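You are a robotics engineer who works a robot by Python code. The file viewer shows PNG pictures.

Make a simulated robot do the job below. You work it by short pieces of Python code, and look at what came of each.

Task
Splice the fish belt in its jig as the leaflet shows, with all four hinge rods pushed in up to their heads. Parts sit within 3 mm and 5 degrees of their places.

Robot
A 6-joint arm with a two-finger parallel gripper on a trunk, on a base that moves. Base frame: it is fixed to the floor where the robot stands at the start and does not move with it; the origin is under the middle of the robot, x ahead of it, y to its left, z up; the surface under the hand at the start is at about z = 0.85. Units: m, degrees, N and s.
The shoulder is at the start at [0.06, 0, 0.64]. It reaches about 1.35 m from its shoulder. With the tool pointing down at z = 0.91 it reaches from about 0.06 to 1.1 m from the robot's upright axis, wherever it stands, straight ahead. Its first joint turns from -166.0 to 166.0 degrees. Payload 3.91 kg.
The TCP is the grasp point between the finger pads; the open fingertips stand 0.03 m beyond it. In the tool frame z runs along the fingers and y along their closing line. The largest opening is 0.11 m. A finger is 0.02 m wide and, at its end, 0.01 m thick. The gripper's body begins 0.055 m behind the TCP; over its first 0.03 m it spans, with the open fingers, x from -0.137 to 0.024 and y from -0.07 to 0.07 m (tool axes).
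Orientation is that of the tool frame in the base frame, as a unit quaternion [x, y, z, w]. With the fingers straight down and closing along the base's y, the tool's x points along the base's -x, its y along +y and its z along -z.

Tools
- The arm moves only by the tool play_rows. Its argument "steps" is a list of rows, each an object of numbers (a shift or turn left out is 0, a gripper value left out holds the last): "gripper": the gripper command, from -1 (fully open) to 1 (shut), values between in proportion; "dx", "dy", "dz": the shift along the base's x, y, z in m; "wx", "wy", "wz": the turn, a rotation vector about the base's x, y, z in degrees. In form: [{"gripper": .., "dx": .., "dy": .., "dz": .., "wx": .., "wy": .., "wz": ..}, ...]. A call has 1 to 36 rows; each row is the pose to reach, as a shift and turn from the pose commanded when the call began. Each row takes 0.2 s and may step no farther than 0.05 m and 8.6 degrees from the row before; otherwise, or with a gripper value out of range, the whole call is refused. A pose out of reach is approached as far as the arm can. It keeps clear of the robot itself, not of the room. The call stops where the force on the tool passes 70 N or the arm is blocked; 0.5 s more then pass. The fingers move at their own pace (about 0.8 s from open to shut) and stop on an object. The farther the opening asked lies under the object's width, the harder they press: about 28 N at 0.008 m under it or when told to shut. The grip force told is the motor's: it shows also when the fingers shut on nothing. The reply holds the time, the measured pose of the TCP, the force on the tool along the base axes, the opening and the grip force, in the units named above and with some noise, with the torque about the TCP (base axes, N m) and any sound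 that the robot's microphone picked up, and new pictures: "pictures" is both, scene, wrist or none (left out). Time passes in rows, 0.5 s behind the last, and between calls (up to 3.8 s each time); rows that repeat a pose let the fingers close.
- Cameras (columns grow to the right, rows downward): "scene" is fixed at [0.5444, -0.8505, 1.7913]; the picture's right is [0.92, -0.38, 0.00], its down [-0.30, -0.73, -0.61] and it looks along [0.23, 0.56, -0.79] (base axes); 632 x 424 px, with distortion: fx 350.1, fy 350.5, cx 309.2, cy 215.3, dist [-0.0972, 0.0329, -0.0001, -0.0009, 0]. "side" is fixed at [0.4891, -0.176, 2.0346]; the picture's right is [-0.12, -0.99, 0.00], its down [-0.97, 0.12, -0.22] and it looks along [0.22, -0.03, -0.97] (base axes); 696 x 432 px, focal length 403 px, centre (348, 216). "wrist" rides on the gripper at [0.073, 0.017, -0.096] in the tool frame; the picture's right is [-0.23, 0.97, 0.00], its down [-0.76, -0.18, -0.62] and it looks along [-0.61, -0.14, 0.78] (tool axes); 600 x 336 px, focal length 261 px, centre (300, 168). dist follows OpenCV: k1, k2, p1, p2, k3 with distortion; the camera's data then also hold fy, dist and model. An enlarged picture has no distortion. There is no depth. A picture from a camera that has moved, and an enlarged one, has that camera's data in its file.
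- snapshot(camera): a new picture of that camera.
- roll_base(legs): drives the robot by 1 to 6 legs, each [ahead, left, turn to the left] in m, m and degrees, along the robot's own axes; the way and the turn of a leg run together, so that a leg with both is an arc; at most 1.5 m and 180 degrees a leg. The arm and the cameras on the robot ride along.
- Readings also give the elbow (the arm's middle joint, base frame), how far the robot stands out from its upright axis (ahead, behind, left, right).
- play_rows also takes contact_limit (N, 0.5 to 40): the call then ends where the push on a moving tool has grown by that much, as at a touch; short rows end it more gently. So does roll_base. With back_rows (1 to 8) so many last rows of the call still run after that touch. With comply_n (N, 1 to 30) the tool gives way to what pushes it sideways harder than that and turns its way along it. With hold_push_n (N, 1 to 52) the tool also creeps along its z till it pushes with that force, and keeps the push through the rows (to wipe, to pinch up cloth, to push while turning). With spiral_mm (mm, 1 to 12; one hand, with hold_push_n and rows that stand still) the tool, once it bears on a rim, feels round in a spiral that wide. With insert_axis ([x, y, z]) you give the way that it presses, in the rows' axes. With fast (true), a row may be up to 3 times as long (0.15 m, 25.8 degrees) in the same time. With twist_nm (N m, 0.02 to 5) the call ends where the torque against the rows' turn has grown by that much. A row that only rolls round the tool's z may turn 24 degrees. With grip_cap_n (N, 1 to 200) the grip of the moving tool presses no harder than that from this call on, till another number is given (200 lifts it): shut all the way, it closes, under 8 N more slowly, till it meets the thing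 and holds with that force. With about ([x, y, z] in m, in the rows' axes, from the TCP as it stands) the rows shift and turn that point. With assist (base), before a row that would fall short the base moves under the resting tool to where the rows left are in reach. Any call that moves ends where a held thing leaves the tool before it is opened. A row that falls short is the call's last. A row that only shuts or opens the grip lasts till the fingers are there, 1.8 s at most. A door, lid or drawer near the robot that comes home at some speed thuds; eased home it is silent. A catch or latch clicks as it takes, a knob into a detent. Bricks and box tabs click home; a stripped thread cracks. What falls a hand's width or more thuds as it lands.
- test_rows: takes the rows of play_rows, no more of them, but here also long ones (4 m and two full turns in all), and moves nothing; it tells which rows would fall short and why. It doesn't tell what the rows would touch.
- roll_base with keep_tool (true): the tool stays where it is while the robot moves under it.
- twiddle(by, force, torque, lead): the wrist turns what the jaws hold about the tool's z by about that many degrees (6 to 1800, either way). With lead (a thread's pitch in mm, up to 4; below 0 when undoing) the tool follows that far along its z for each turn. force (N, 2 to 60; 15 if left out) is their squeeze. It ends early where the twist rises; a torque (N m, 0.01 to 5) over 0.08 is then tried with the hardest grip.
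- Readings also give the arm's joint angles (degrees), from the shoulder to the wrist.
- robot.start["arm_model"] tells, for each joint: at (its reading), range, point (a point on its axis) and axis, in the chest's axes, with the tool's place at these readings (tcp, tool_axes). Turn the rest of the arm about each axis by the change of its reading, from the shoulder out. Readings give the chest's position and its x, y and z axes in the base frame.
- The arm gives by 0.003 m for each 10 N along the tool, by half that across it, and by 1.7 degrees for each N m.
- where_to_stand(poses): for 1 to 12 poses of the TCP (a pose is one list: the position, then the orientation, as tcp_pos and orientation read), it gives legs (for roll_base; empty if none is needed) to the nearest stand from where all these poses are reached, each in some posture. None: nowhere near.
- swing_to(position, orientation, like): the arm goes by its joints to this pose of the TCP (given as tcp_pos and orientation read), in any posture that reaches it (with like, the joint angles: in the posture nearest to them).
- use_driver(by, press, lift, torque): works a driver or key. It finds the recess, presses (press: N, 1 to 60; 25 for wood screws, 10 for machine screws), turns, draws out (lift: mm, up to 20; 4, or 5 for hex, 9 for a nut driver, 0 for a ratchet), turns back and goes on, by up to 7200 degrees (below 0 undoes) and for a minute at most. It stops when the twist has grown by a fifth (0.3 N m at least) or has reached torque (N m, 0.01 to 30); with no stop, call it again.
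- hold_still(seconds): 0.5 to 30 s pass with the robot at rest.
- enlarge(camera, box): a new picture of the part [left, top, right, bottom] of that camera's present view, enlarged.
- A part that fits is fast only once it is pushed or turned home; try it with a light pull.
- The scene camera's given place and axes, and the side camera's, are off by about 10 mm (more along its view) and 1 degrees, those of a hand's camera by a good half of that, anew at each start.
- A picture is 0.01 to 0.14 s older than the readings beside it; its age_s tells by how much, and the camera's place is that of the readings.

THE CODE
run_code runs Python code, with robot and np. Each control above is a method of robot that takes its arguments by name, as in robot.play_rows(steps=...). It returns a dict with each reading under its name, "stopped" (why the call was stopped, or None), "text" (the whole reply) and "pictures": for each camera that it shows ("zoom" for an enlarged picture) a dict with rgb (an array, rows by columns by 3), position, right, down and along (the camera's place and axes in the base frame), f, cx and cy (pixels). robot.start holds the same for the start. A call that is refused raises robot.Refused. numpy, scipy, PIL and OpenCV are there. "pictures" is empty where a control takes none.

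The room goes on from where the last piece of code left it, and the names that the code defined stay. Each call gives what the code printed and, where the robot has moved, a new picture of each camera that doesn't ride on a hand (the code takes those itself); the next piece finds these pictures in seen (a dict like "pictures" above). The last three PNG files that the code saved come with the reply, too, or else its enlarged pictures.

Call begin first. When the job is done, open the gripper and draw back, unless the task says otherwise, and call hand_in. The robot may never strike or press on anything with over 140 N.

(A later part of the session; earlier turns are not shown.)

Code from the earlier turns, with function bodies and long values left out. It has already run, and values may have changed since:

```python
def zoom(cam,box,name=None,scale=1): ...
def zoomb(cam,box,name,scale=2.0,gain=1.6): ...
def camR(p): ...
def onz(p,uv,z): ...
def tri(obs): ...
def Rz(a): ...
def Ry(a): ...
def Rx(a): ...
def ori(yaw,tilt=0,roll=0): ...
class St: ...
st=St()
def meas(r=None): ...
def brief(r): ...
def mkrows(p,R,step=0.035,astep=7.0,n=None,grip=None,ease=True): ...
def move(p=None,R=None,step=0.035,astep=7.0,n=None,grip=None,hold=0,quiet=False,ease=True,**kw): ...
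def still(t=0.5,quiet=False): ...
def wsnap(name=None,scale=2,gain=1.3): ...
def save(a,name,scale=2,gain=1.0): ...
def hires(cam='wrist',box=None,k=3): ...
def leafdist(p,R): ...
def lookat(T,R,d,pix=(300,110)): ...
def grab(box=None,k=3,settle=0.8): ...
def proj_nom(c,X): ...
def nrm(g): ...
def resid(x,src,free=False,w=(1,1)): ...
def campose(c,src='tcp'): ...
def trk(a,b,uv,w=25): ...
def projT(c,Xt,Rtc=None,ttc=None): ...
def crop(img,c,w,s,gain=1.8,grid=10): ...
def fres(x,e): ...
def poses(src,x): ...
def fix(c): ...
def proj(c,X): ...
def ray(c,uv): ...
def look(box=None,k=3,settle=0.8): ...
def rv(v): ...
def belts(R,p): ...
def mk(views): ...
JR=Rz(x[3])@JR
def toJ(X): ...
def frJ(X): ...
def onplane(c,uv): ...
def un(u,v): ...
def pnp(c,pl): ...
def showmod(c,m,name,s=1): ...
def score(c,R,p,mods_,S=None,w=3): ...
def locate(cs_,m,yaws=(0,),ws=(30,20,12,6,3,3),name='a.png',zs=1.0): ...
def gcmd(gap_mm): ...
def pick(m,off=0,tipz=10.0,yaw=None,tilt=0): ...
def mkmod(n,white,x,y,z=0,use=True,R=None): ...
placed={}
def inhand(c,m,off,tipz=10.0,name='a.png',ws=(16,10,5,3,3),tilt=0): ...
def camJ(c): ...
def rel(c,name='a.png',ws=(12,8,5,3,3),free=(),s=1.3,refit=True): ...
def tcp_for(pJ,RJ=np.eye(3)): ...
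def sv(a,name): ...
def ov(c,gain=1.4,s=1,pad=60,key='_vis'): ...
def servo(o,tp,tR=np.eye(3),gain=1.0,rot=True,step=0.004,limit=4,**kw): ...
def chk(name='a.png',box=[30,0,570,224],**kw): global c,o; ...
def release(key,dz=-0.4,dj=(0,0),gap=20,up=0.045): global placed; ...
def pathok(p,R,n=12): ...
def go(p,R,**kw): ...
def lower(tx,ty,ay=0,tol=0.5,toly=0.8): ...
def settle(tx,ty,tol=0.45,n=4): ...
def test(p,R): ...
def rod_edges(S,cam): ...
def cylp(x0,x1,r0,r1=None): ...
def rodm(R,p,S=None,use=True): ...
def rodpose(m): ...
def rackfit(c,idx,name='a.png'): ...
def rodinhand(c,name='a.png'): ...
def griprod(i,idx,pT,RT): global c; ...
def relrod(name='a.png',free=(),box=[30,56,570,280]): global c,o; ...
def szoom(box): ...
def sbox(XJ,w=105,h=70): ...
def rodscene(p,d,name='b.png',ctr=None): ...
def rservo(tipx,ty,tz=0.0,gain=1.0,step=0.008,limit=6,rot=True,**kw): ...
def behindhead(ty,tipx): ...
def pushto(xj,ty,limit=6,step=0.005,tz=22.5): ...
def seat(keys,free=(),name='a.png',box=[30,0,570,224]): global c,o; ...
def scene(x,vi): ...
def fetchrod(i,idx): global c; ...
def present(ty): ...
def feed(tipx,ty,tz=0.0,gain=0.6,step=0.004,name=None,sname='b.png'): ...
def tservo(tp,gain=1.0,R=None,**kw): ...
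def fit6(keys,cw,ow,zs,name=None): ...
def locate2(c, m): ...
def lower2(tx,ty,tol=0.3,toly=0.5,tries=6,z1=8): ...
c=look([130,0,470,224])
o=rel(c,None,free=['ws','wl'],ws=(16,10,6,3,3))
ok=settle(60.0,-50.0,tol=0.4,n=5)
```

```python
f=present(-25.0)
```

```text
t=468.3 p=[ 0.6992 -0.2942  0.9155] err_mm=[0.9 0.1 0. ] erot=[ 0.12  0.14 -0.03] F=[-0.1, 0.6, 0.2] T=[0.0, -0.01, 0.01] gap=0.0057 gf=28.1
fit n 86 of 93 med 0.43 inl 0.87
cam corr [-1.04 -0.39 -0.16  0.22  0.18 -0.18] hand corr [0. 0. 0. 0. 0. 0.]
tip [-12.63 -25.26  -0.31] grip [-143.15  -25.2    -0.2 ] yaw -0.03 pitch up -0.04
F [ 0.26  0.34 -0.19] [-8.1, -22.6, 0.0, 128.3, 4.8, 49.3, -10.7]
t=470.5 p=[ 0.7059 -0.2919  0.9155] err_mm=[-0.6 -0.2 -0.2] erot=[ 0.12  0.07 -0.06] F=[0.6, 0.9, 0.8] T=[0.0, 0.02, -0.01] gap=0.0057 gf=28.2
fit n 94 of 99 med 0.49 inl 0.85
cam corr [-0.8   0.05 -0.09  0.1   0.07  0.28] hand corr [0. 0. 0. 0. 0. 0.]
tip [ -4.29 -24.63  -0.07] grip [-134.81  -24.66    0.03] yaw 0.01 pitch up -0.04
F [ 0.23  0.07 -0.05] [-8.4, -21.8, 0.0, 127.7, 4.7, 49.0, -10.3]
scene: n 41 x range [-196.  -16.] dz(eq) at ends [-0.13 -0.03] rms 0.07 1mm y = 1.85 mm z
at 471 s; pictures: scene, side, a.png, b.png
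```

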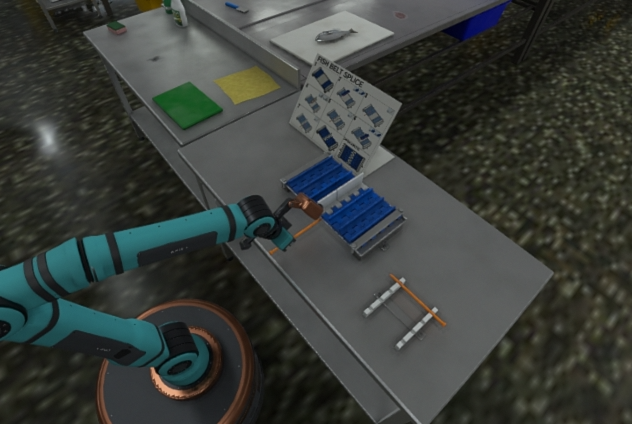

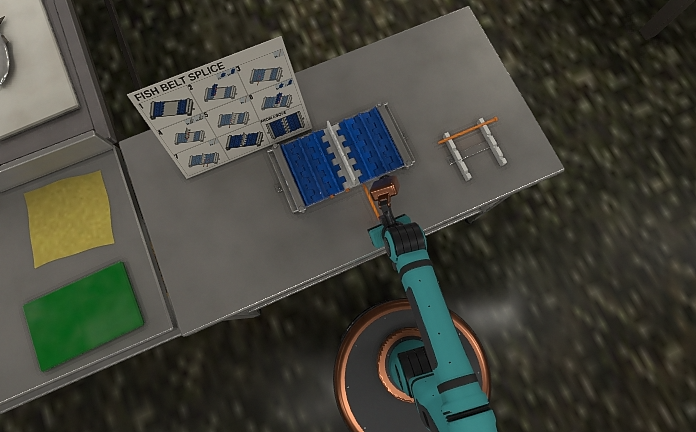

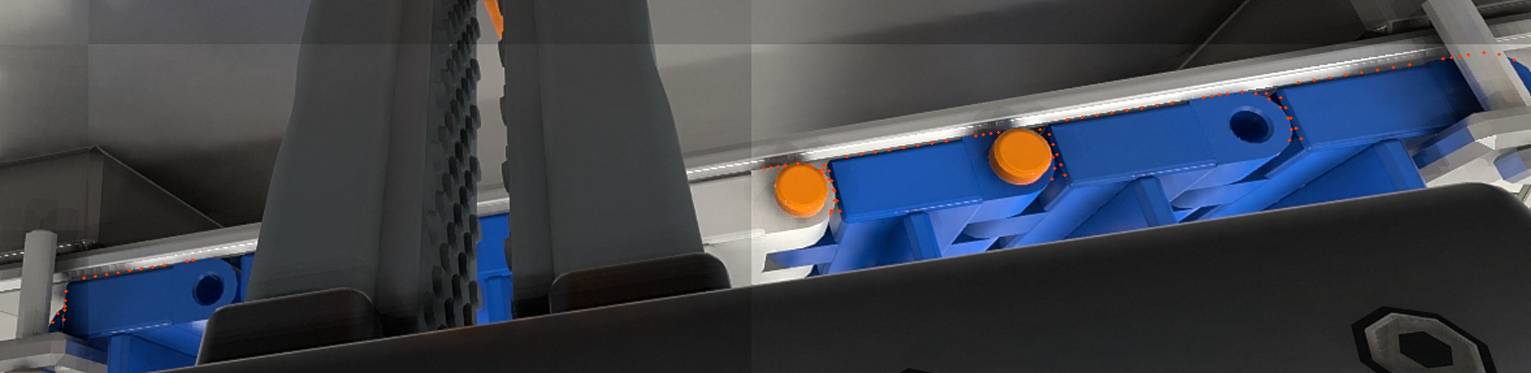

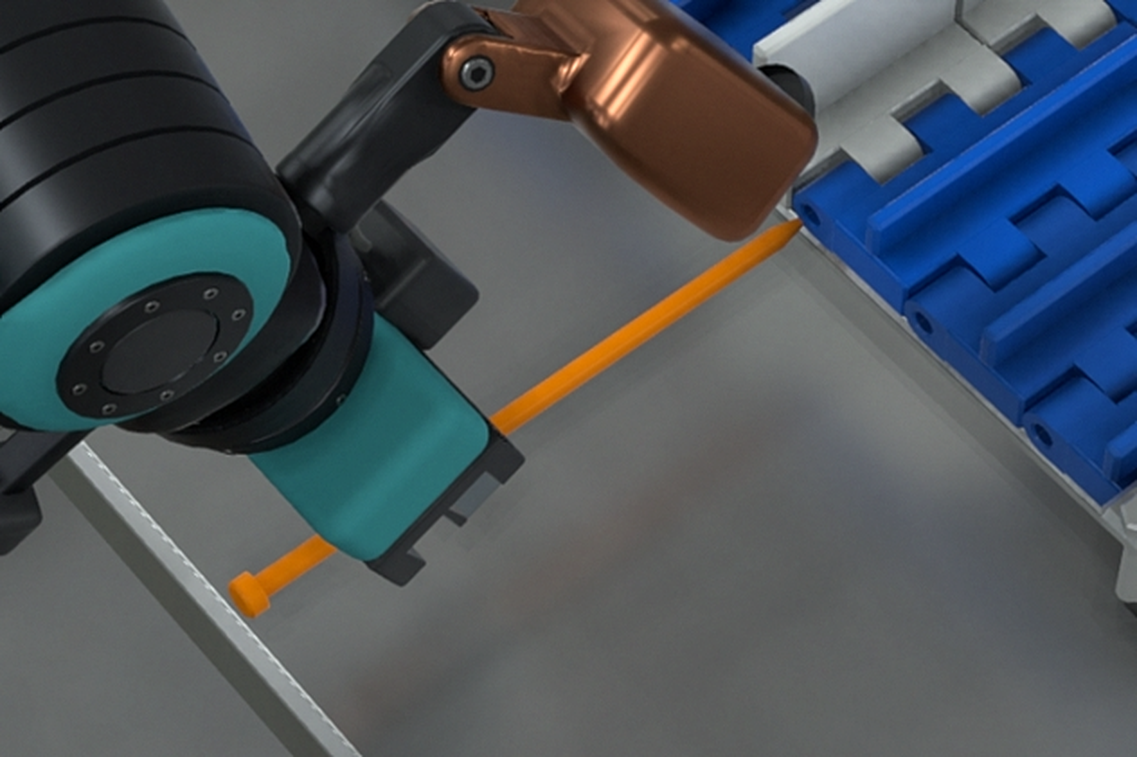

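```python
def feedall(ty,tz=0.1):
    for tx,stp in((4,0.003),(35,0.004),(70,0.005),(108,0.005)):
        r=feed(tx,ty,tz,step=stp,name='a.png')
        if r['stopped']: return False
        if tx==4 and np.hypot(o['tip'][1]-ty,o['tip'][2])>1.6: return False
    return True
ok=feedall(-25.0); print(ok)
```

```text
t=472.5 p=[ 0.7133 -0.29    0.915 ] err_mm=[-1.2 -0.5 -0.7] erot=[ 0.12  0.1  -0.05] F=[-0.1, 0.1, -0.6] T=[0.0, 0.03, 0.01] gap=0.0057 gf=28.2
fit n 133 of 139 med 0.59 inl 0.83
cam corr [ 0.18 -0.33  0.05  0.28 -0.25  0.18] hand corr [0. 0. 0. 0. 0. 0.]
tip [  4.15 -25.53  -0.31] grip [-126.37  -25.53   -0.39] yaw 0.0 pitch up 0.03
F [-0.16 -0.1  -0.11] [-8.4, -20.9, 0.0, 127.1, 4.7, 48.7, -10.3]
scene: n 41 x range [-187.   -7.] dz(eq) at ends [0.12 0.16] rms 0.12 1mm y = 1.86 mm z
t=475.6 p=[ 0.7451 -0.2795  0.9155] err_mm=[ 1.1  0.8 -0.5] erot=[ 0.12  0.08 -0.05] F=[0.2, 0.4, 0.2] T=[0.0, -0.02, 0.0] gap=0.0057 gf=28.1
fit n 268 of 272 med 0.65 inl 0.79
cam corr [-0.9  -0.09  0.03  0.29  0.14 -0.08] hand corr [0. 0. 0. 0. 0. 0.]
tip [ 36.27 -24.31   0.35] grip [-94.25 -24.24   0.34] yaw -0.03 pitch up 0.01
F [-0.05 -0.    0.01] [-9.2, -17.6, 0.0, 124.7, 4.3, 47.7, -9.5]
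scene: n 31 x range [-155.   -5.] dz(eq) at ends [-0.7  -0.16] rms 0.12 1mm y = 1.85 mm z
t=478.6 p=[ 0.7768 -0.2712  0.9171] err_mm=[ 0.4 -0.1  1.2] erot=[ 0.29 -0.13 -0.16] F=[0.6, -0.7, 1.6] T=[0.02, -0.11, -0.03] gap=0.0057 gf=27.9
fit n 364 of 377 med 0.55 inl 0.81
cam corr [ 0.33  0.81 -1.16 -0.23  1.35 -0.34] hand corr [0. 0. 0. 0. 0. 0.]
tip [ 69.72 -24.83   0.28] grip [-60.8  -24.54   0.15] yaw -0.13 pitch up 0.06
F [ 0.68 -0.26  1.43] [-9.7, -14.3, 0.0, 122.1, 4.1, 46.8, -8.9]
scene: n 21 x range [-122.   -5.] dz(eq) at ends [-1.47 -0.13] rms 0.12 1mm y = 1.85 mm z
t=481.6 p=[ 0.8137 -0.2607  0.916 ] err_mm=[ 0.5 -0.3  0.1] erot=[0.14 0.04 0.32] F=[-0.7, 0.7, 1.0] T=[-0.01, 0.0, 0.0] gap=0.0057 gf=27.8
fit n 475 of 488 med 0.54 inl 0.74
cam corr [ 0.06  0.9   0.55 -0.27  1.7  -0.29] hand corr [0. 0. 0. 0. 0. 0.]
tip [107.84 -24.17   0.11] grip [-22.67 -25.14   0.55] yaw 0.43 pitch up -0.19
F [ 0.15 -0.1   0.46] [-10.1, -10.4, 0.0, 118.7, 4.1, 46.5, -9.0]
scene: n 12 x range [-84. -51.] dz(eq) at ends [-0.87 -1.33] rms 0.21 1mm y = 1.87 mm z
True
at 482 s; pictures: scene, side, a.png, b.png
```

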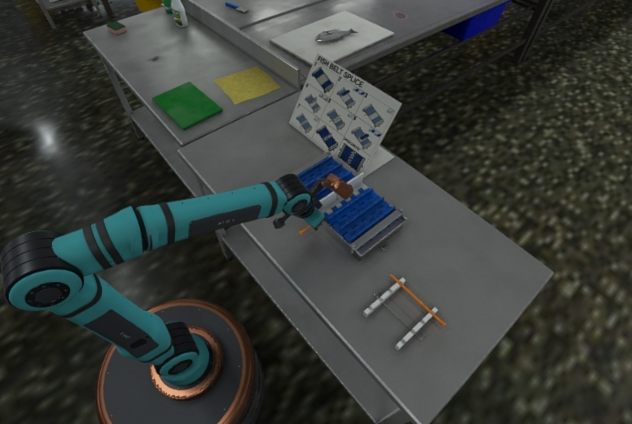

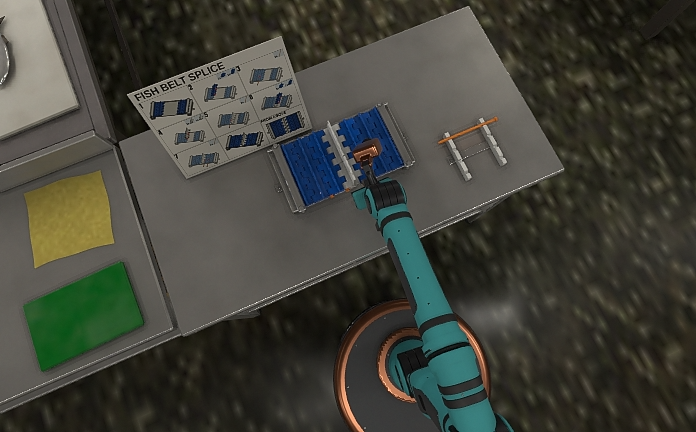

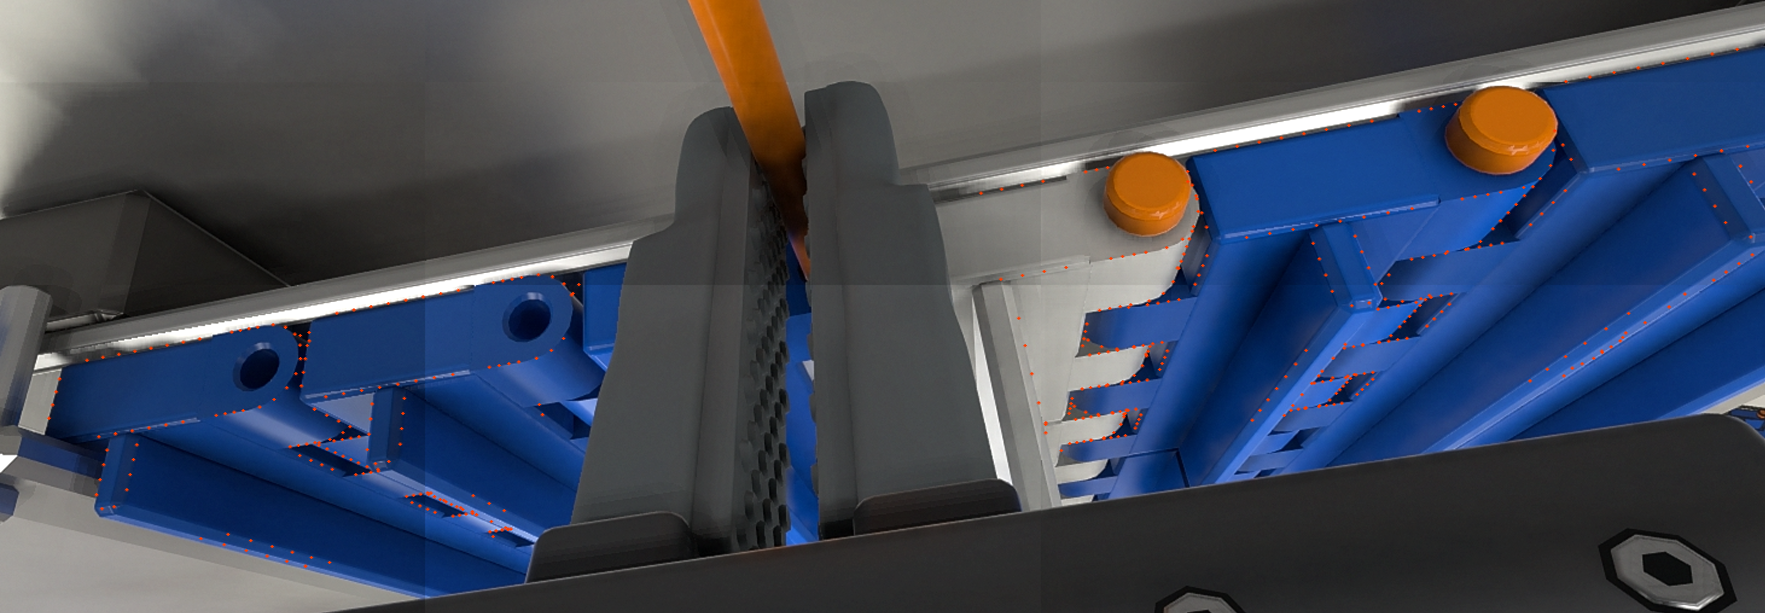

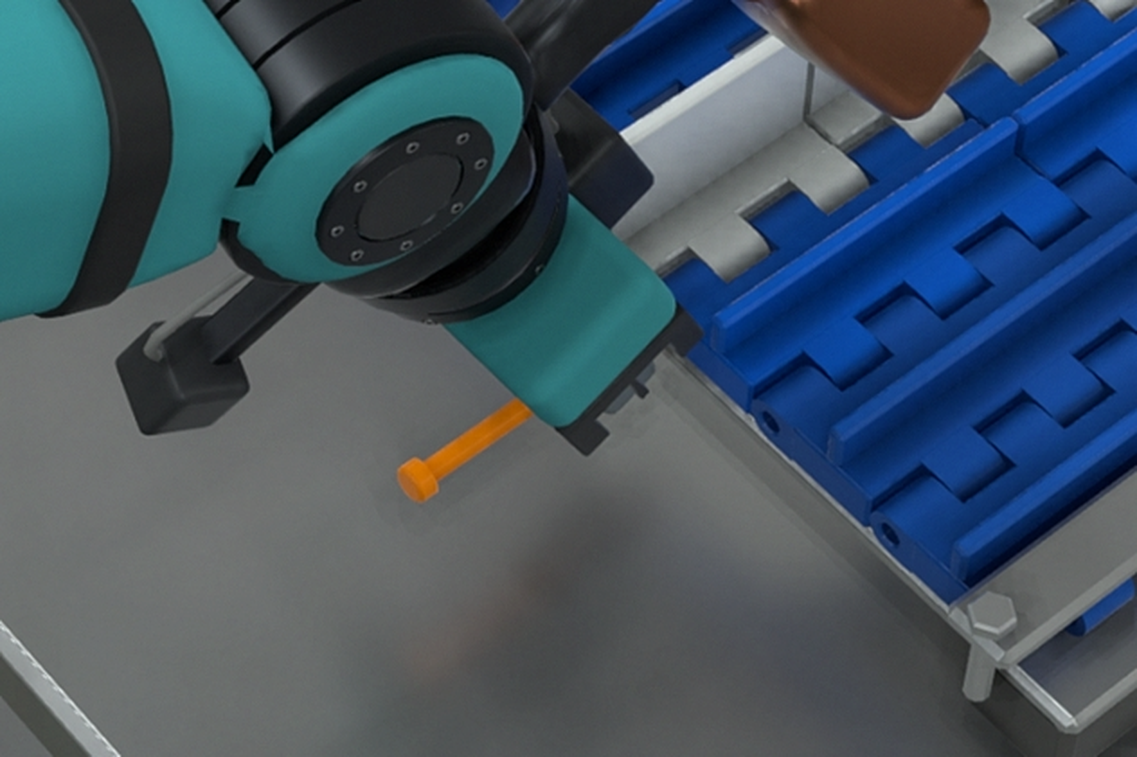

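```python
def home(ty,start=-20,fmin=8):
    r=pushto(start,ty,step=0.002,tz=23.5)
    x_=-14.5
    for i in range(5):
        r=pushto(x_,ty,limit=12,step=0.0008,tz=23.5)
        F=(JR.T@st.last['mean force'])[0]
        if r['stopped'] or F<-fmin: break
        x_+=1.1
    relrod(None); print('TCP by picture',o['pT'].round(2))
    move(frJ([-35,ty,24]),step=0.008,quiet=True)
behindhead(-25,108)
r=pushto(-70,-25)
if not r['stopped']: r=pushto(-31,-25)
if not r['stopped']:
    home(-25)
    move(frJ([-35,-20,120]),quiet=True)
    move(frJ([0,5,125]),grip=-1,hold=2,quiet=True)
    seat([75,25,-25],free=['r1s','r1l','wl','ws','r3s','r3l'])
```

```text
t=483.4 p=[ 0.8138 -0.2604  0.9156] err_mm=[ 0.6 -0.  -0.3] erot=[0.26 0.06 0.35] F=[0.4, 0.6, -0.3] T=[-0.02, 0.01, -0.03] gap=0.0237 gf=0.1 mF=[0.02, 0.15, 0.24]
t=489.7 p=[ 0.735  -0.2839  0.9203] err_mm=[ 0.5 -0.5  0.2] erot=[0.29 0.39 0.12] F=[0.4, 0.6, -0.3] T=[0.0, 0.02, 0.02] gap=0.0 gf=21.8
t=492.0 p=[ 0.7758 -0.2712  0.9197] err_mm=[-0.3 -0.3  0.1] erot=[0.29 0.39 0.12] F=[0.0, 0.1, -0.1] T=[0.0, 0.0, 0.02] gap=0.0 gf=21.6
  at J [-70.5 -25.2  22.6] F_J [ 0.1 -0.2  0.1]
t=494.6 p=[ 0.8138 -0.2597  0.9196] err_mm=[ 0.4  0.  -0. ] erot=[0.29 0.39 0.12] F=[0.2, -0.3, 0.3] T=[0.02, 0.0, 0.05] gap=0.0 gf=21.8
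  at J [-29.8 -26.7  21.3] F_J [ 0.   0.4 -0.2]
t=496.8 p=[ 0.8255 -0.2555  0.9206] err_mm=[ 1.6  1.1 -0. ] erot=[0.29 0.39 0.12] F=[0.6, -0.2, 0.5] T=[0.03, -0.01, -0.02] gap=0.0 gf=21.7
  at J [-18.1 -24.5  23.4] F_J [ 0.  -0.  -0.1]
t=499.1 p=[ 0.8293 -0.2554  0.9216] err_mm=[ 0.1 -0.4  1. ] erot=[0.29 0.39 0.12] F=[-3.2, -0.5, -0.2] T=[-0.03, 0.09, 0.0] gap=0.0 gf=21.9
  at J [-14.5 -25.6  24.5] F_J [-2.4  0.8  0. ]
t=500.4 p=[ 0.8295 -0.2555  0.9216] err_mm=[-0.8 -0.8  1. ] erot=[0.4  0.41 0.12] F=[-7.6, -0.4, 0.0] T=[-0.04, 0.17, 0.02] gap=0.0 gf=22.2
  at J [-14.2 -25.6  24.5] F_J [-7.2  2.1 -0. ]
t=501.6 p=[ 0.8298 -0.2555  0.9216] err_mm=[-1.5 -1.2  1. ] erot=[0.37 0.63 0.12] F=[-9.3, -2.2, 0.1] T=[-0.03, 0.2, 0.0] gap=0.0 gf=21.1
  at J [-13.9 -25.2  23.1] F_J [-9.8  1.2  0.3]
fit n 319 of 342 med 0.67 inl 0.71
cam corr [ 0.19 -0.08 -0.46  0.5  -0.78  0.73] hand corr [0. 0. 0. 0. 0. 0.]
F [-10.26   0.41   0.83] [-11.3, -0.6, 0.0, 106.5, 0.4, 74.6, -5.3]
TCP by picture [-13.8  -25.13  22.79]
fit n 1374 of 1405 med 0.31 inl 0.9
cam corr [ 0.95  0.75  0.24  0.33  1.18 -0.11] hand corr [-0.  0.  0. -0. -0. -0.]
r1s [160.21  50.35   0.2 ] [ 0.24  0.04 -0.12]
r1l [60.65 50.48 -0.01] [0.37 0.24 0.23]
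wl [140.64   0.1    0.18] [-0.03 -0.04 -0.02]
ws [40.84  0.79  0.08] [-0.07  0.06 -0.25]
r3s [159.81 -50.18   0.02] [ 0.    0.   -1.44]
r3l [ 61.02 -49.46  -0.03] [ 0.    0.   -1.03]
fit n 43 of 45 med 0.65 inl 0.77
rod 75 head underside at [ 0.59 -0.03 -0.21]
fit n 24 of 27 med 0.59 inl 0.88
rod 25 head underside at [ 0.95  0.65 -0.3 ]
fit n 41 of 45 med 0.29 inl 0.78
rod -25 head underside at [ 1.85  0.99 -0.29]
at 508 s; pictures: scene, side, a.png
```

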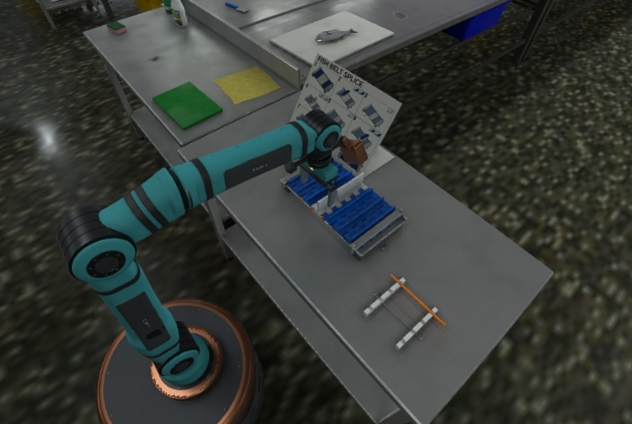

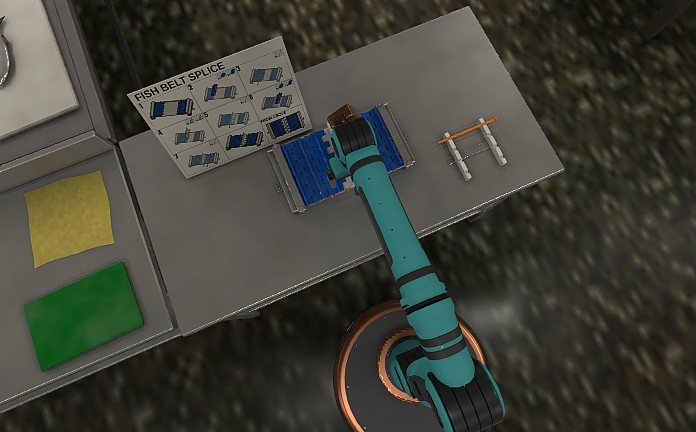

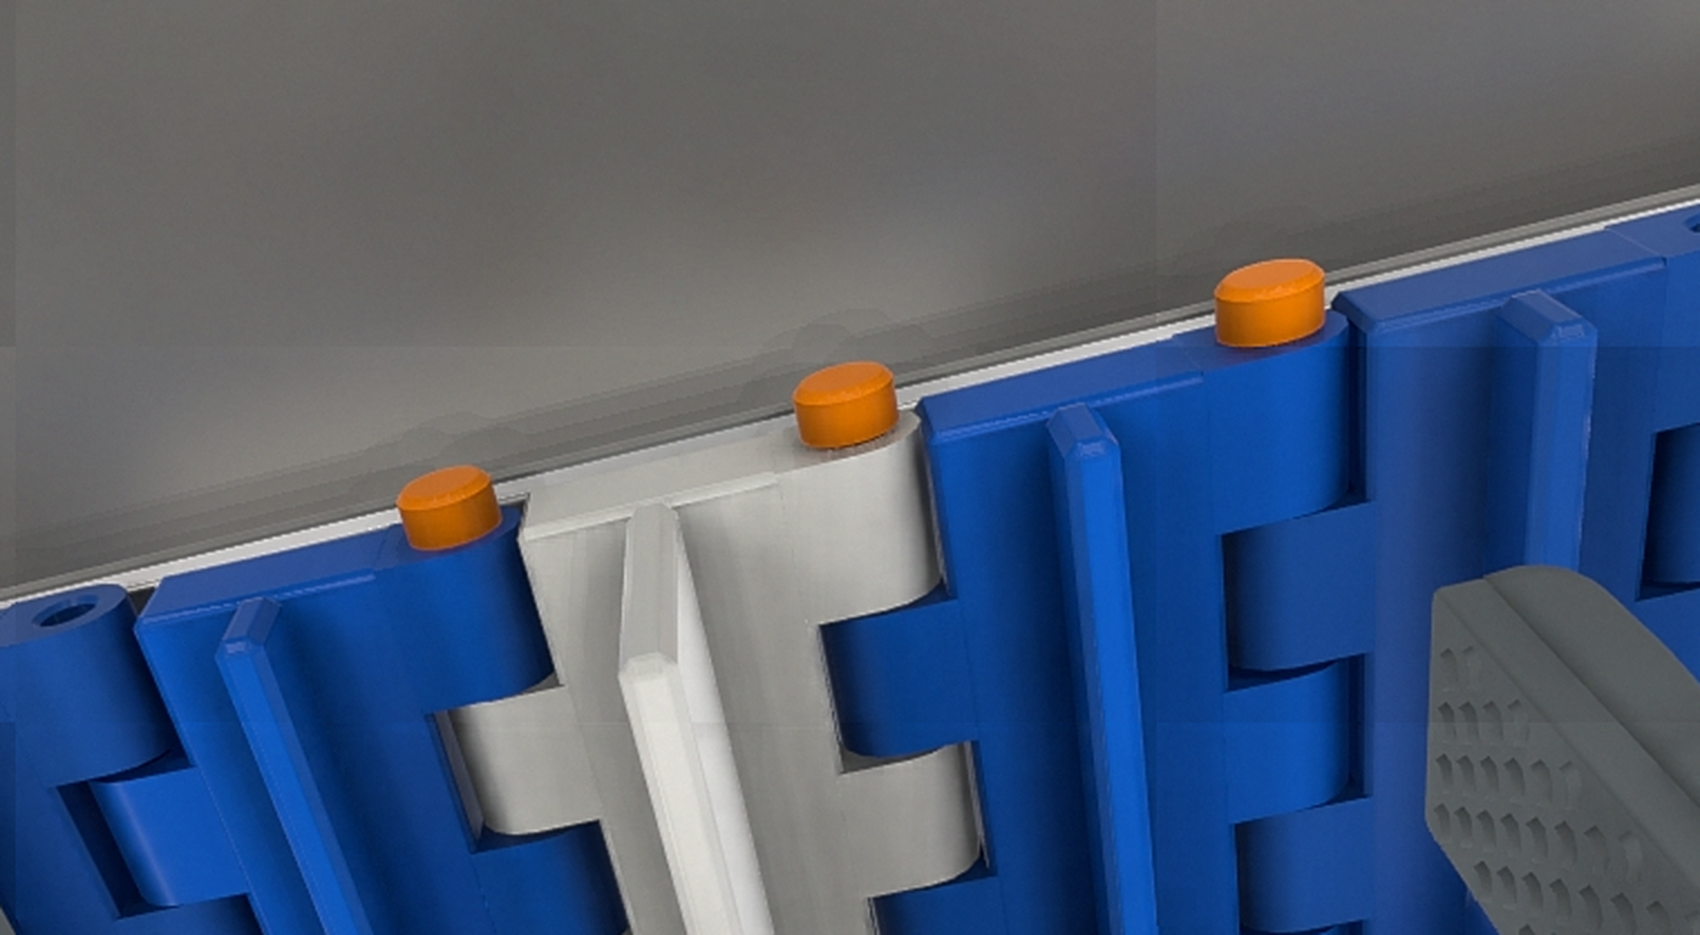

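```python
placed['rod3']=rodm(np.eye(3),[1.85,-24,-0.3],use=False)
fetchrod(0,[0])
```

```text
every row is in reach
t=517.0 p=[ 0.9913 -0.6339  0.9187] err_mm=[1.9 0.3 0.3] erot=[-0.13  0.4   0.2 ] F=[-0.1, -0.5, 0.2] T=[-0.04, 0.03, 0.0] gap=0.0238 gf=0.0
fit n 119 of 119 med 0.31 inl 0.98
corr [ 0.16 -0.    0.38 -0.06 -0.05 -0.16]
[ 1.5809 -0.0868 25.5945] [-0.1676  0.3558  0.1861]
t=519.8 p=[ 0.9875 -0.6327  0.8919] err_mm=[-0.4  1.5 -0.9] erot=[0.04 0.08 0.22] F=[0.4, -0.4, -0.6] T=[0.01, -0.01, -0.02] gap=0.0238 gf=0.1
t=520.9 p=[ 0.988  -0.6323  0.8922] err_mm=[ 0.1  1.9 -0.6] erot=[0.15 0.   0.29] F=[0.9, 0.8, 0.0] T=[0.04, -0.03, 0.01] gap=0.006 gf=28.2 mF=[0.41, 0.11, 0.19]
fit n 45 of 58 med 0.46 inl 0.84
corr [ 0.78  0.11 -0.33 -0.05 -0.1   0.12]
[-0.2601  1.6354 -1.4356] [ 0.2726 -0.3124  0.1399]
t=523.7 p=[ 0.9891 -0.6352  0.9044] err_mm=[ 1.2 -1.  -0.4] erot=[0.11 0.17 0.24] F=[0.2, 0.1, 0.2] T=[-0.03, 0.0, 0.02] gap=0.006 gf=27.9
t=525.0 p=[ 0.9894 -0.6355  0.9545] err_mm=[ 1.5 -1.3 -0.3] erot=[0.11 0.17 0.24] F=[-0.2, 0.0, 0.0] T=[0.04, 0.0, -0.01] gap=0.006 gf=28.3
fit n 46 of 58 med 0.36 inl 0.85
rod corr [ 0.07 -0.08 -0.03 -0.05  0.  ] tip in tool [-117.14   -0.18   74.79] grip [ 0.91  0.24 19.13]
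at 526 s; pictures: scene, side, a.png, b.png
```

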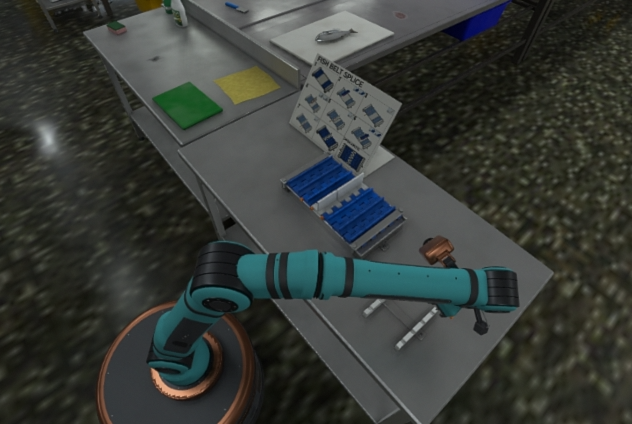

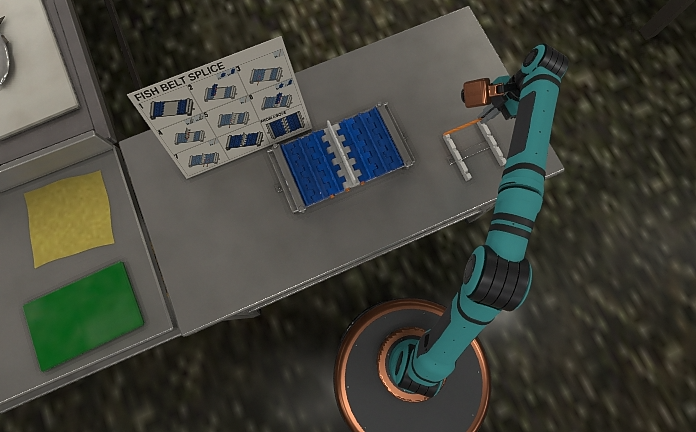

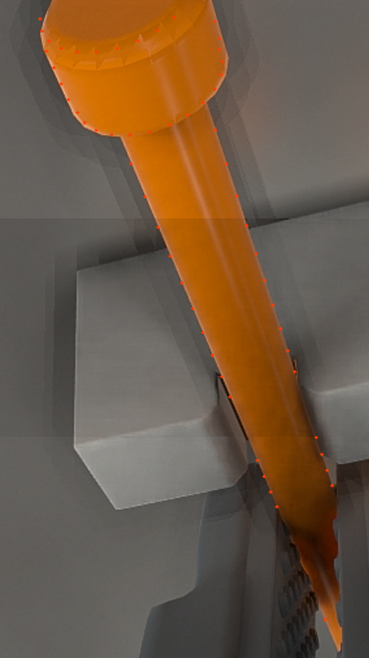

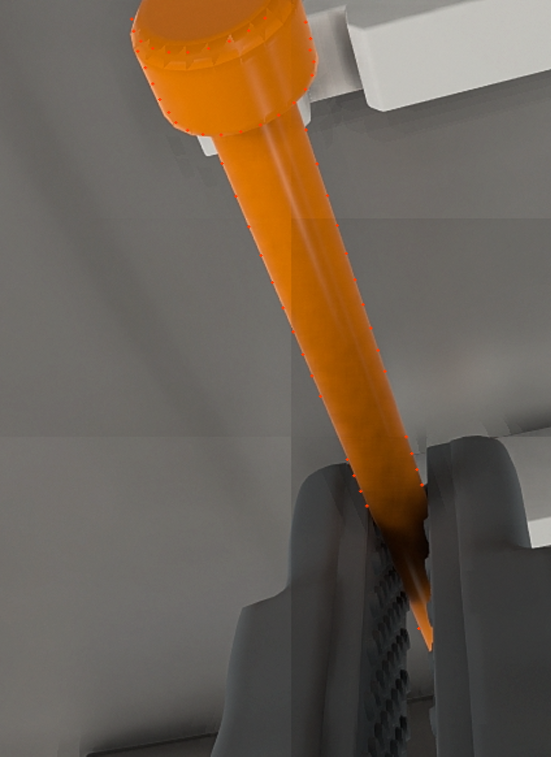

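```python
f=present(-74.9)
```

```text
t=535.3 p=[ 0.7137 -0.3426  0.9138] err_mm=[-0.2 -0.8 -1. ] erot=[ 0.38  0.12 -0.12] F=[-0.2, -0.6, -0.1] T=[0.0, 0.02, -0.01] gap=0.006 gf=27.9
fit n 68 of 70 med 0.31 inl 0.88
cam corr [ 0.06 -0.18  0.26 -1.58 -0.14  0.38] hand corr [0. 0. 0. 0. 0. 0.]
tip [-11.82 -75.79  -0.85] grip [-142.34  -75.77   -0.58] yaw -0.01 pitch up -0.12
F [0.3  0.06 0.33] [-0.4, -21.2, 0.0, 127.5, 9.0, 49.8, -20.7]
t=536.8 p=[ 0.7215 -0.3375  0.916 ] err_mm=[0.4 1.2 0.6] erot=[ 0.33  0.37 -0.14] F=[0.0, 0.4, -0.1] T=[0.02, 0.01, 0.0] gap=0.006 gf=28.3
fit n 77 of 79 med 0.47 inl 0.75
cam corr [-0.92 -0.86  0.23 -1.54  0.02  0.44] hand corr [0. 0. 0. 0. 0. 0.]
tip [ -4.86 -74.57   0.41] grip [-135.38  -74.63    0.8 ] yaw 0.03 pitch up -0.17
F [ 0.03 -0.02 -0.46] [-0.9, -20.5, 0.0, 126.8, 8.7, 49.6, -20.0]
scene: n 37 x range [-196.  -28.] dz(eq) at ends [-1.35  0.38] rms 0.2 1mm y = 2.07 mm z
at 538 s; pictures: scene, side, a.png, b.png
```

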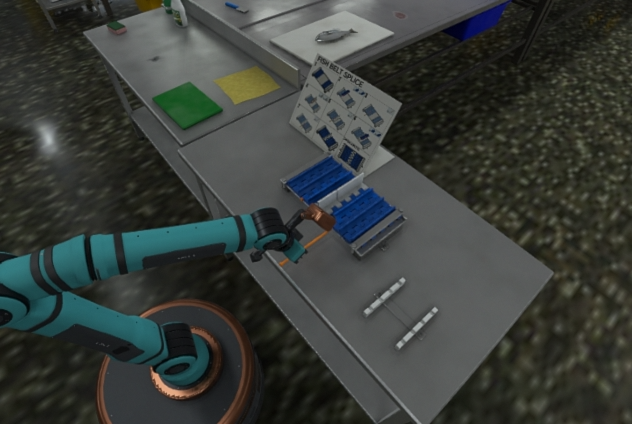

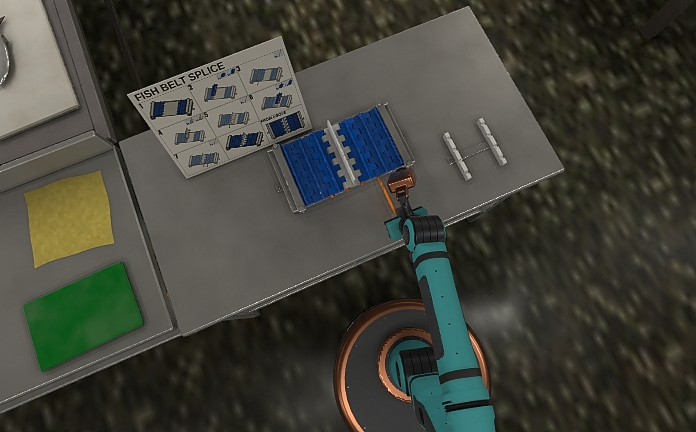

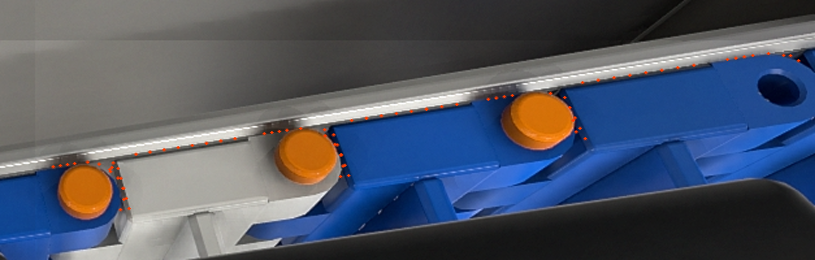

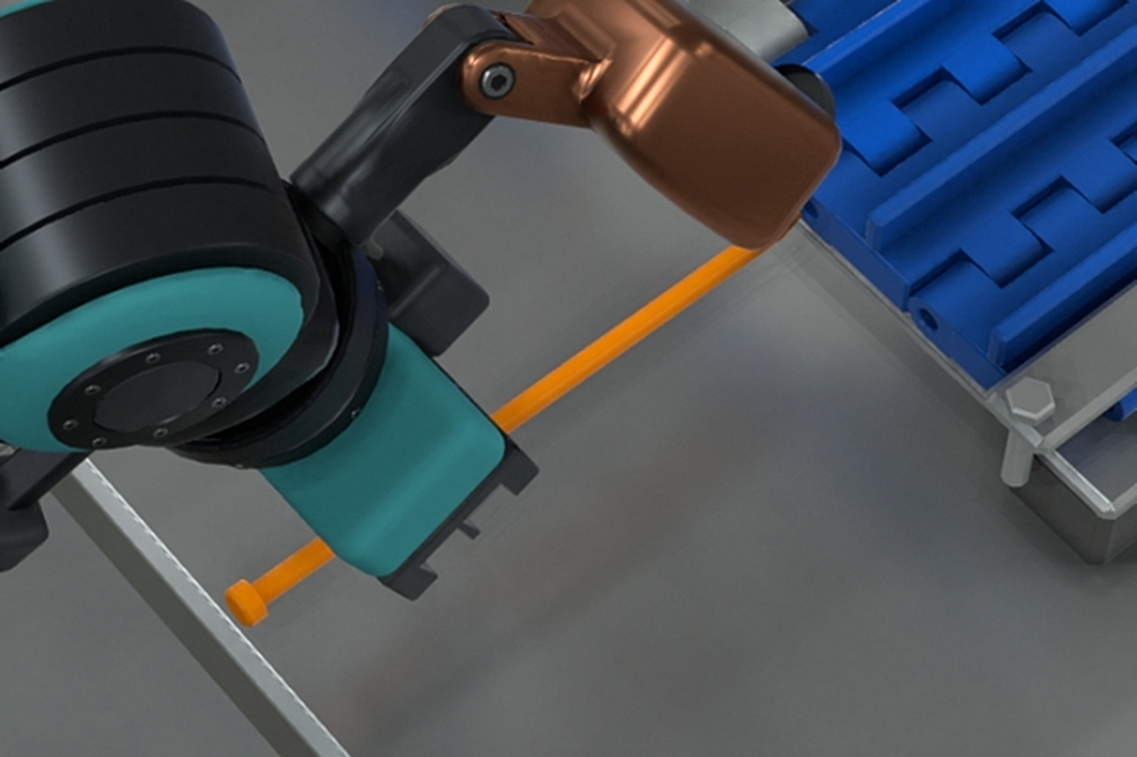

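```python
ok=feedall(-74.85,0.25); print(ok)
```

```text
t=538.7 p=[ 0.7304 -0.3361  0.9158] err_mm=[0.8 0.2 0.8] erot=[0.27 0.33 0.11] F=[-0.8, -0.2, 0.7] T=[0.01, -0.1, -0.05] gap=0.006 gf=27.8
fit n 108 of 110 med 0.67 inl 0.72
cam corr [ 0.24  0.51 -0.25  0.84 -0.08  0.19] hand corr [0. 0. 0. 0. 0. 0.]
tip [  5.82 -73.66  -0.01] grip [-124.7   -73.87   -0.  ] yaw 0.09 pitch up -0.0
F [-0.6  -0.2   0.84] [-1.2, -19.6, 0.0, 126.2, 8.6, 49.1, -19.6]
scene: n 37 x range [-186.  -18.] dz(eq) at ends [-2.23 -1.09] rms 0.12 1mm y = 2.07 mm z
t=541.8 p=[ 0.7584 -0.3297  0.9161] err_mm=[ 0.7 -1.2  0.9] erot=[0.33 0.11 0.05] F=[0.2, -0.1, 1.8] T=[0.05, -0.2, -0.02] gap=0.006 gf=28.0
fit n 188 of 194 med 0.62 inl 0.76
cam corr [-0.32  1.83 -0.67  0.47  0.24  0.05] hand corr [0. 0. 0. 0. 0. 0.]
tip [ 34.2  -74.21   0.47] grip [-96.32 -74.25  -0.05] yaw 0.02 pitch up 0.23
F [-0.75 -0.65  2.09] [-2.2, -16.8, 0.0, 124.2, 8.3, 48.0, -18.7]
scene: n 33 x range [-157.   -4.] dz(eq) at ends [-3.05 -0.94] rms 0.31 1mm y = 2.07 mm z
t=544.9 p=[ 0.7919 -0.3188  0.9151] err_mm=[-0.3 -0.3 -0.3] erot=[ 0.37 -0.02  0.06] F=[-0.8, -1.5, 3.2] T=[0.05, -0.17, -0.01] gap=0.006 gf=28.1
fit n 252 of 267 med 0.65 inl 0.74
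cam corr [-0.15  0.69  0.37 -0.15  0.53 -0.5 ] hand corr [0. 0. 0. 0. 0. 0.]
tip [ 69.48 -74.81   0.87] grip [-61.04 -74.74   0.65] yaw -0.03 pitch up 0.1
F [-0.38 -0.51  2.54] [-3.3, -13.2, 0.0, 121.2, 7.7, 47.3, -17.4]
scene: n 20 x range [-122.   -5.] dz(eq) at ends [-3.41 -0.95] rms 0.12 1mm y = 2.07 mm z
t=547.9 p=[ 0.8301 -0.3073  0.9159] err_mm=[1.  0.2 0.8] erot=[0.33 0.14 0.16] F=[-1.6, -1.7, 5.5] T=[0.01, -0.05, -0.02] gap=0.006 gf=27.8
fit n 296 of 317 med 0.64 inl 0.74
cam corr [-1.42  0.87 -0.4  -0.67  0.23 -1.08] hand corr [0. 0. 0. 0. 0. 0.]
tip [107.48 -74.5    1.08] grip [-23.03 -74.41   1.15] yaw -0.04 pitch up -0.03
F [-2.03 -0.03  5.7 ] [-4.4, -9.4, 0.0, 117.9, 7.1, 47.0, -15.9]
scene: n 12 x range [-84. -51.] dz(eq) at ends [-2.88 -2.67] rms 0.06 1mm y = 2.07 mm z
True
at 549 s; pictures: scene, side, a.png, b.png
```

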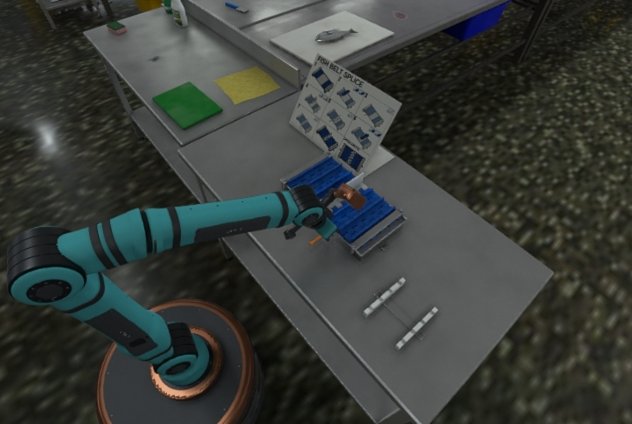

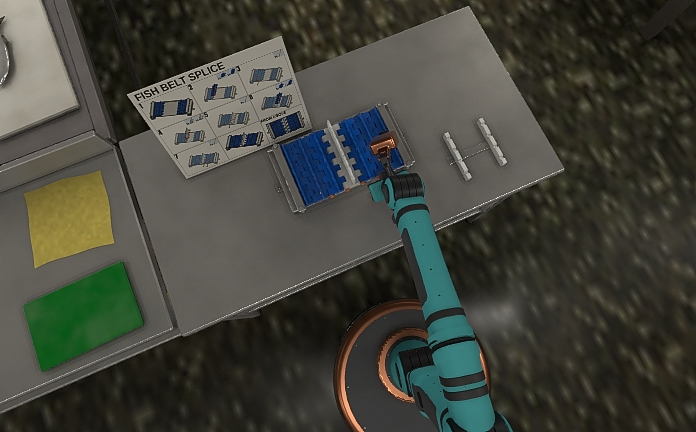

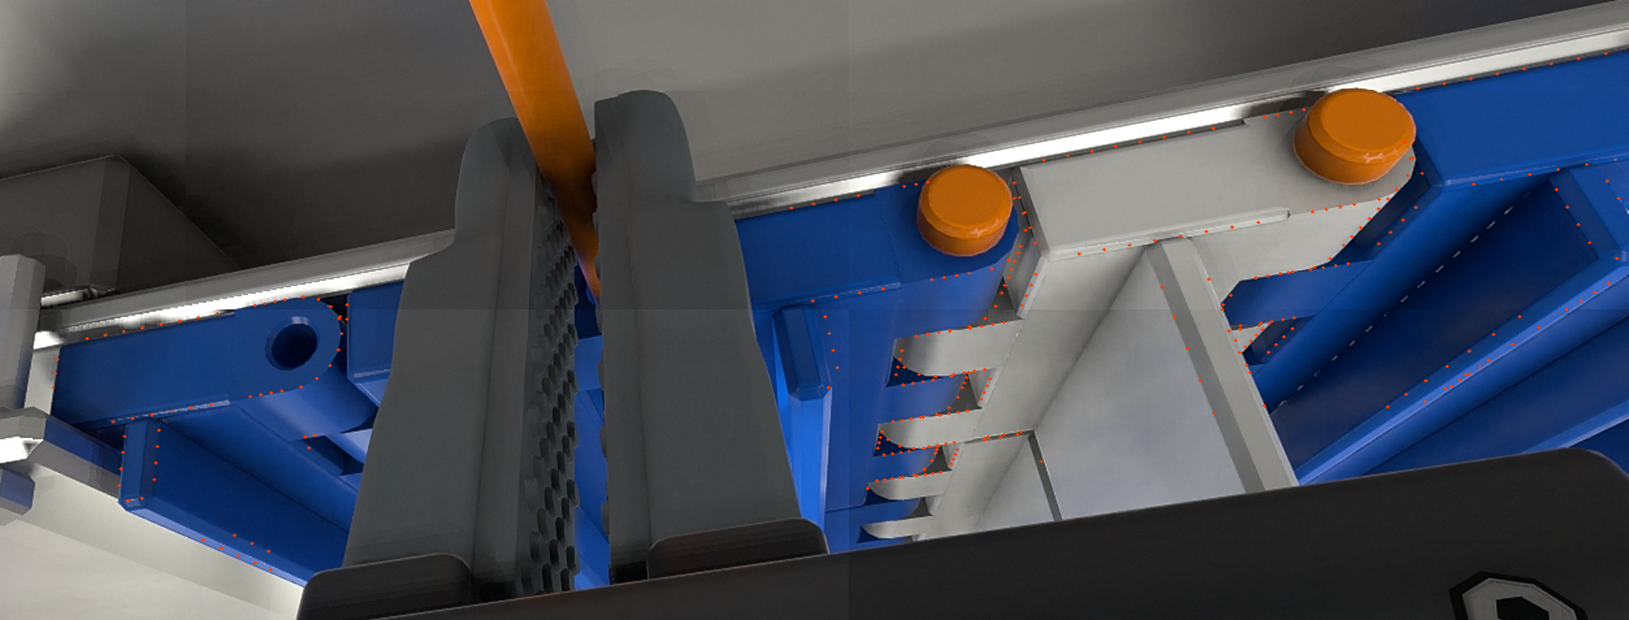

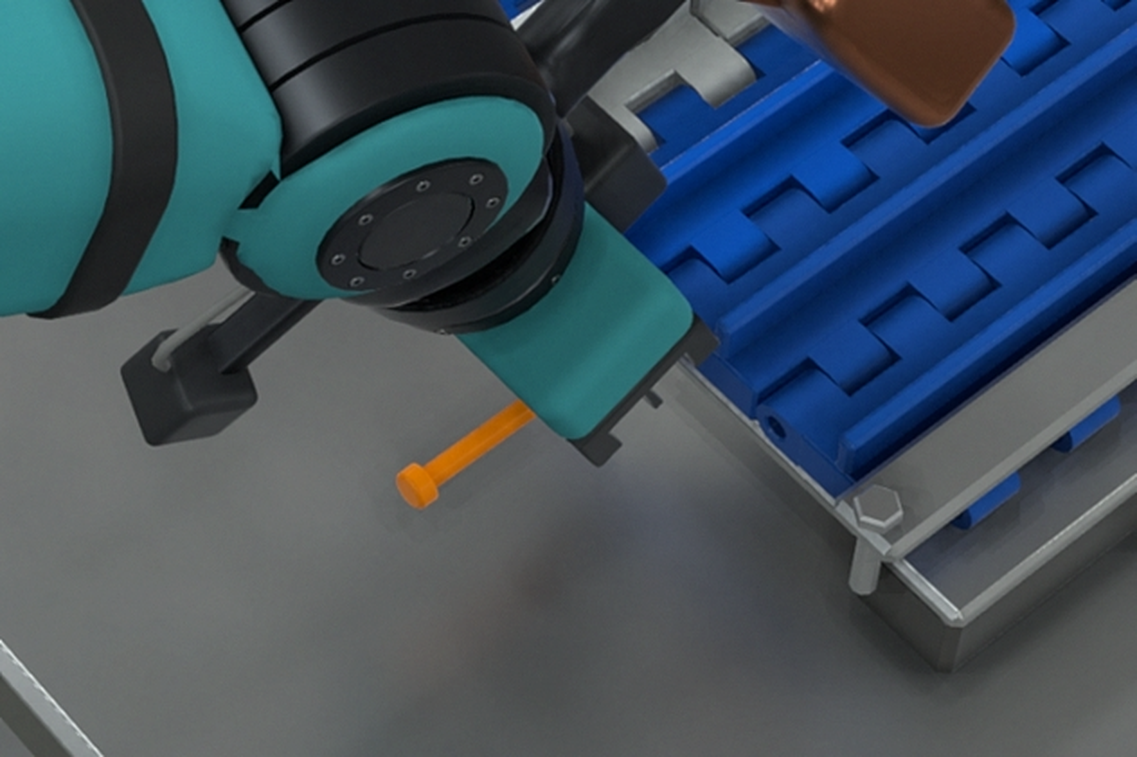

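```python
behindhead(-75,107.5)
r=pushto(-70,-75)
if not r['stopped']: r=pushto(-31,-75)
if not r['stopped']:
    home(-75,start=-21)
    move(frJ([-35,-60,120]),quiet=True)
    move(frJ([0,-5,135]),grip=-1,hold=2,quiet=True)
    seat([75,25,-25,-75],free=['r1s','r1l','wl','ws','r3s','r3l'])
```

```text
t=550.5 p=[ 0.8291 -0.3061  0.9157] err_mm=[-0.   1.4  0.6] erot=[0.31 0.25 0.16] F=[-1.2, -0.4, -0.4] T=[0.02, 0.02, 0.01] gap=0.0235 gf=0.0 mF=[-0.02, -0.22, -0.15]
t=556.8 p=[ 0.7494 -0.3317  0.9201] err_mm=[ 1.1 -0.3 -0. ] erot=[0.   0.   0.12] F=[-0.1, -0.4, -0.1] T=[0.03, -0.02, -0.03] gap=0.0001 gf=21.9
t=559.0 p=[ 0.79   -0.3187  0.9199] err_mm=[-0.4  0.1  0.3] erot=[0.   0.   0.12] F=[-0.3, 0.1, 1.1] T=[0.02, 0.01, 0.01] gap=0.0001 gf=22.2
  at J [-70.4 -74.8  22.9] F_J [-0.4 -0.   0.2]
t=561.8 p=[ 0.8293 -0.3057  0.9191] err_mm=[ 1.5  1.9 -0.5] erot=[0.   0.   0.12] F=[0.5, -0.5, 0.0] T=[0.01, -0.04, 0.0] gap=0.0001 gf=22.2
  at J [-29.1 -73.6  22.2] F_J [ 0.3 -0.3  0.1]
t=564.0 p=[ 0.8373 -0.3045  0.9208] err_mm=[-0.   0.2  0.2] erot=[0.   0.   0.12] F=[-0.9, -0.4, -1.3] T=[0.02, 0.01, -0.03] gap=0.0001 gf=22.1
  at J [-21.  -74.8  23.6] F_J [-0.   0.2 -0.4]
t=566.6 p=[ 0.8417 -0.3024  0.9214] err_mm=[-1.9  0.5  0.8] erot=[-0.02  0.11  0.12] F=[-4.6, -2.1, 0.5] T=[-0.07, 0.1, 0.03] gap=0.0001 gf=21.7
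  at J [-16.  -73.9  24.3] F_J [-5.3 -0.7  0.5]
t=567.9 p=[ 0.8419 -0.3023  0.9214] err_mm=[-2.7  0.3  0.8] erot=[0.05 0.47 0.01] F=[-8.4, -2.6, -0.9] T=[-0.09, 0.21, 0.0] gap=0.0001 gf=21.7
  at J [-15.8 -74.   24.3] F_J [-9.1  0.3 -1.1]
fit n 200 of 225 med 0.51 inl 0.8
cam corr [ 0.35 -0.76 -0.24  0.38 -0.6   0.37] hand corr [0. 0. 0. 0. 0. 0.]
F [-9.01  0.44 -1.04] [-6.5, -0.1, 0.0, 106.0, 0.0, 74.6, -10.0]
TCP by picture [-15.64 -74.92  23.74]
fit n 1520 of 1563 med 0.32 inl 0.91
cam corr [ 0.78 -0.08 -0.31 -0.11  1.01  0.01] hand corr [ 0.  0.  0. -0. -0. -0.]
r1s [160.33  50.45   0.14] [0.24 0.04 0.07]
r1l [60.61 50.51  0.09] [0.37 0.24 0.22]
wl [140.57   0.06   0.26] [-0.03 -0.04 -0.05]
ws [40.76  0.9   0.21] [-0.07  0.06 -0.18]
r3s [160.39 -49.77   0.05] [ 0.    0.   -0.13]
r3l [ 60.74 -49.86   0.03] [ 0.    0.   -0.22]
fit n 43 of 45 med 0.74 inl 0.84
rod 75 head underside at [ 0.56  0.   -0.22]
fit n 37 of 40 med 0.37 inl 0.59
rod 25 head underside at [ 0.74  0.77 -0.28]
fit n 32 of 35 med 0.26 inl 0.72
rod -25 head underside at [ 1.19  0.43 -0.32]
fit n 43 of 45 med 0.43 inl 0.88
rod -75 head underside at [ 0.3   0.   -0.25]
at 574 s; pictures: scene, side, a.png
```

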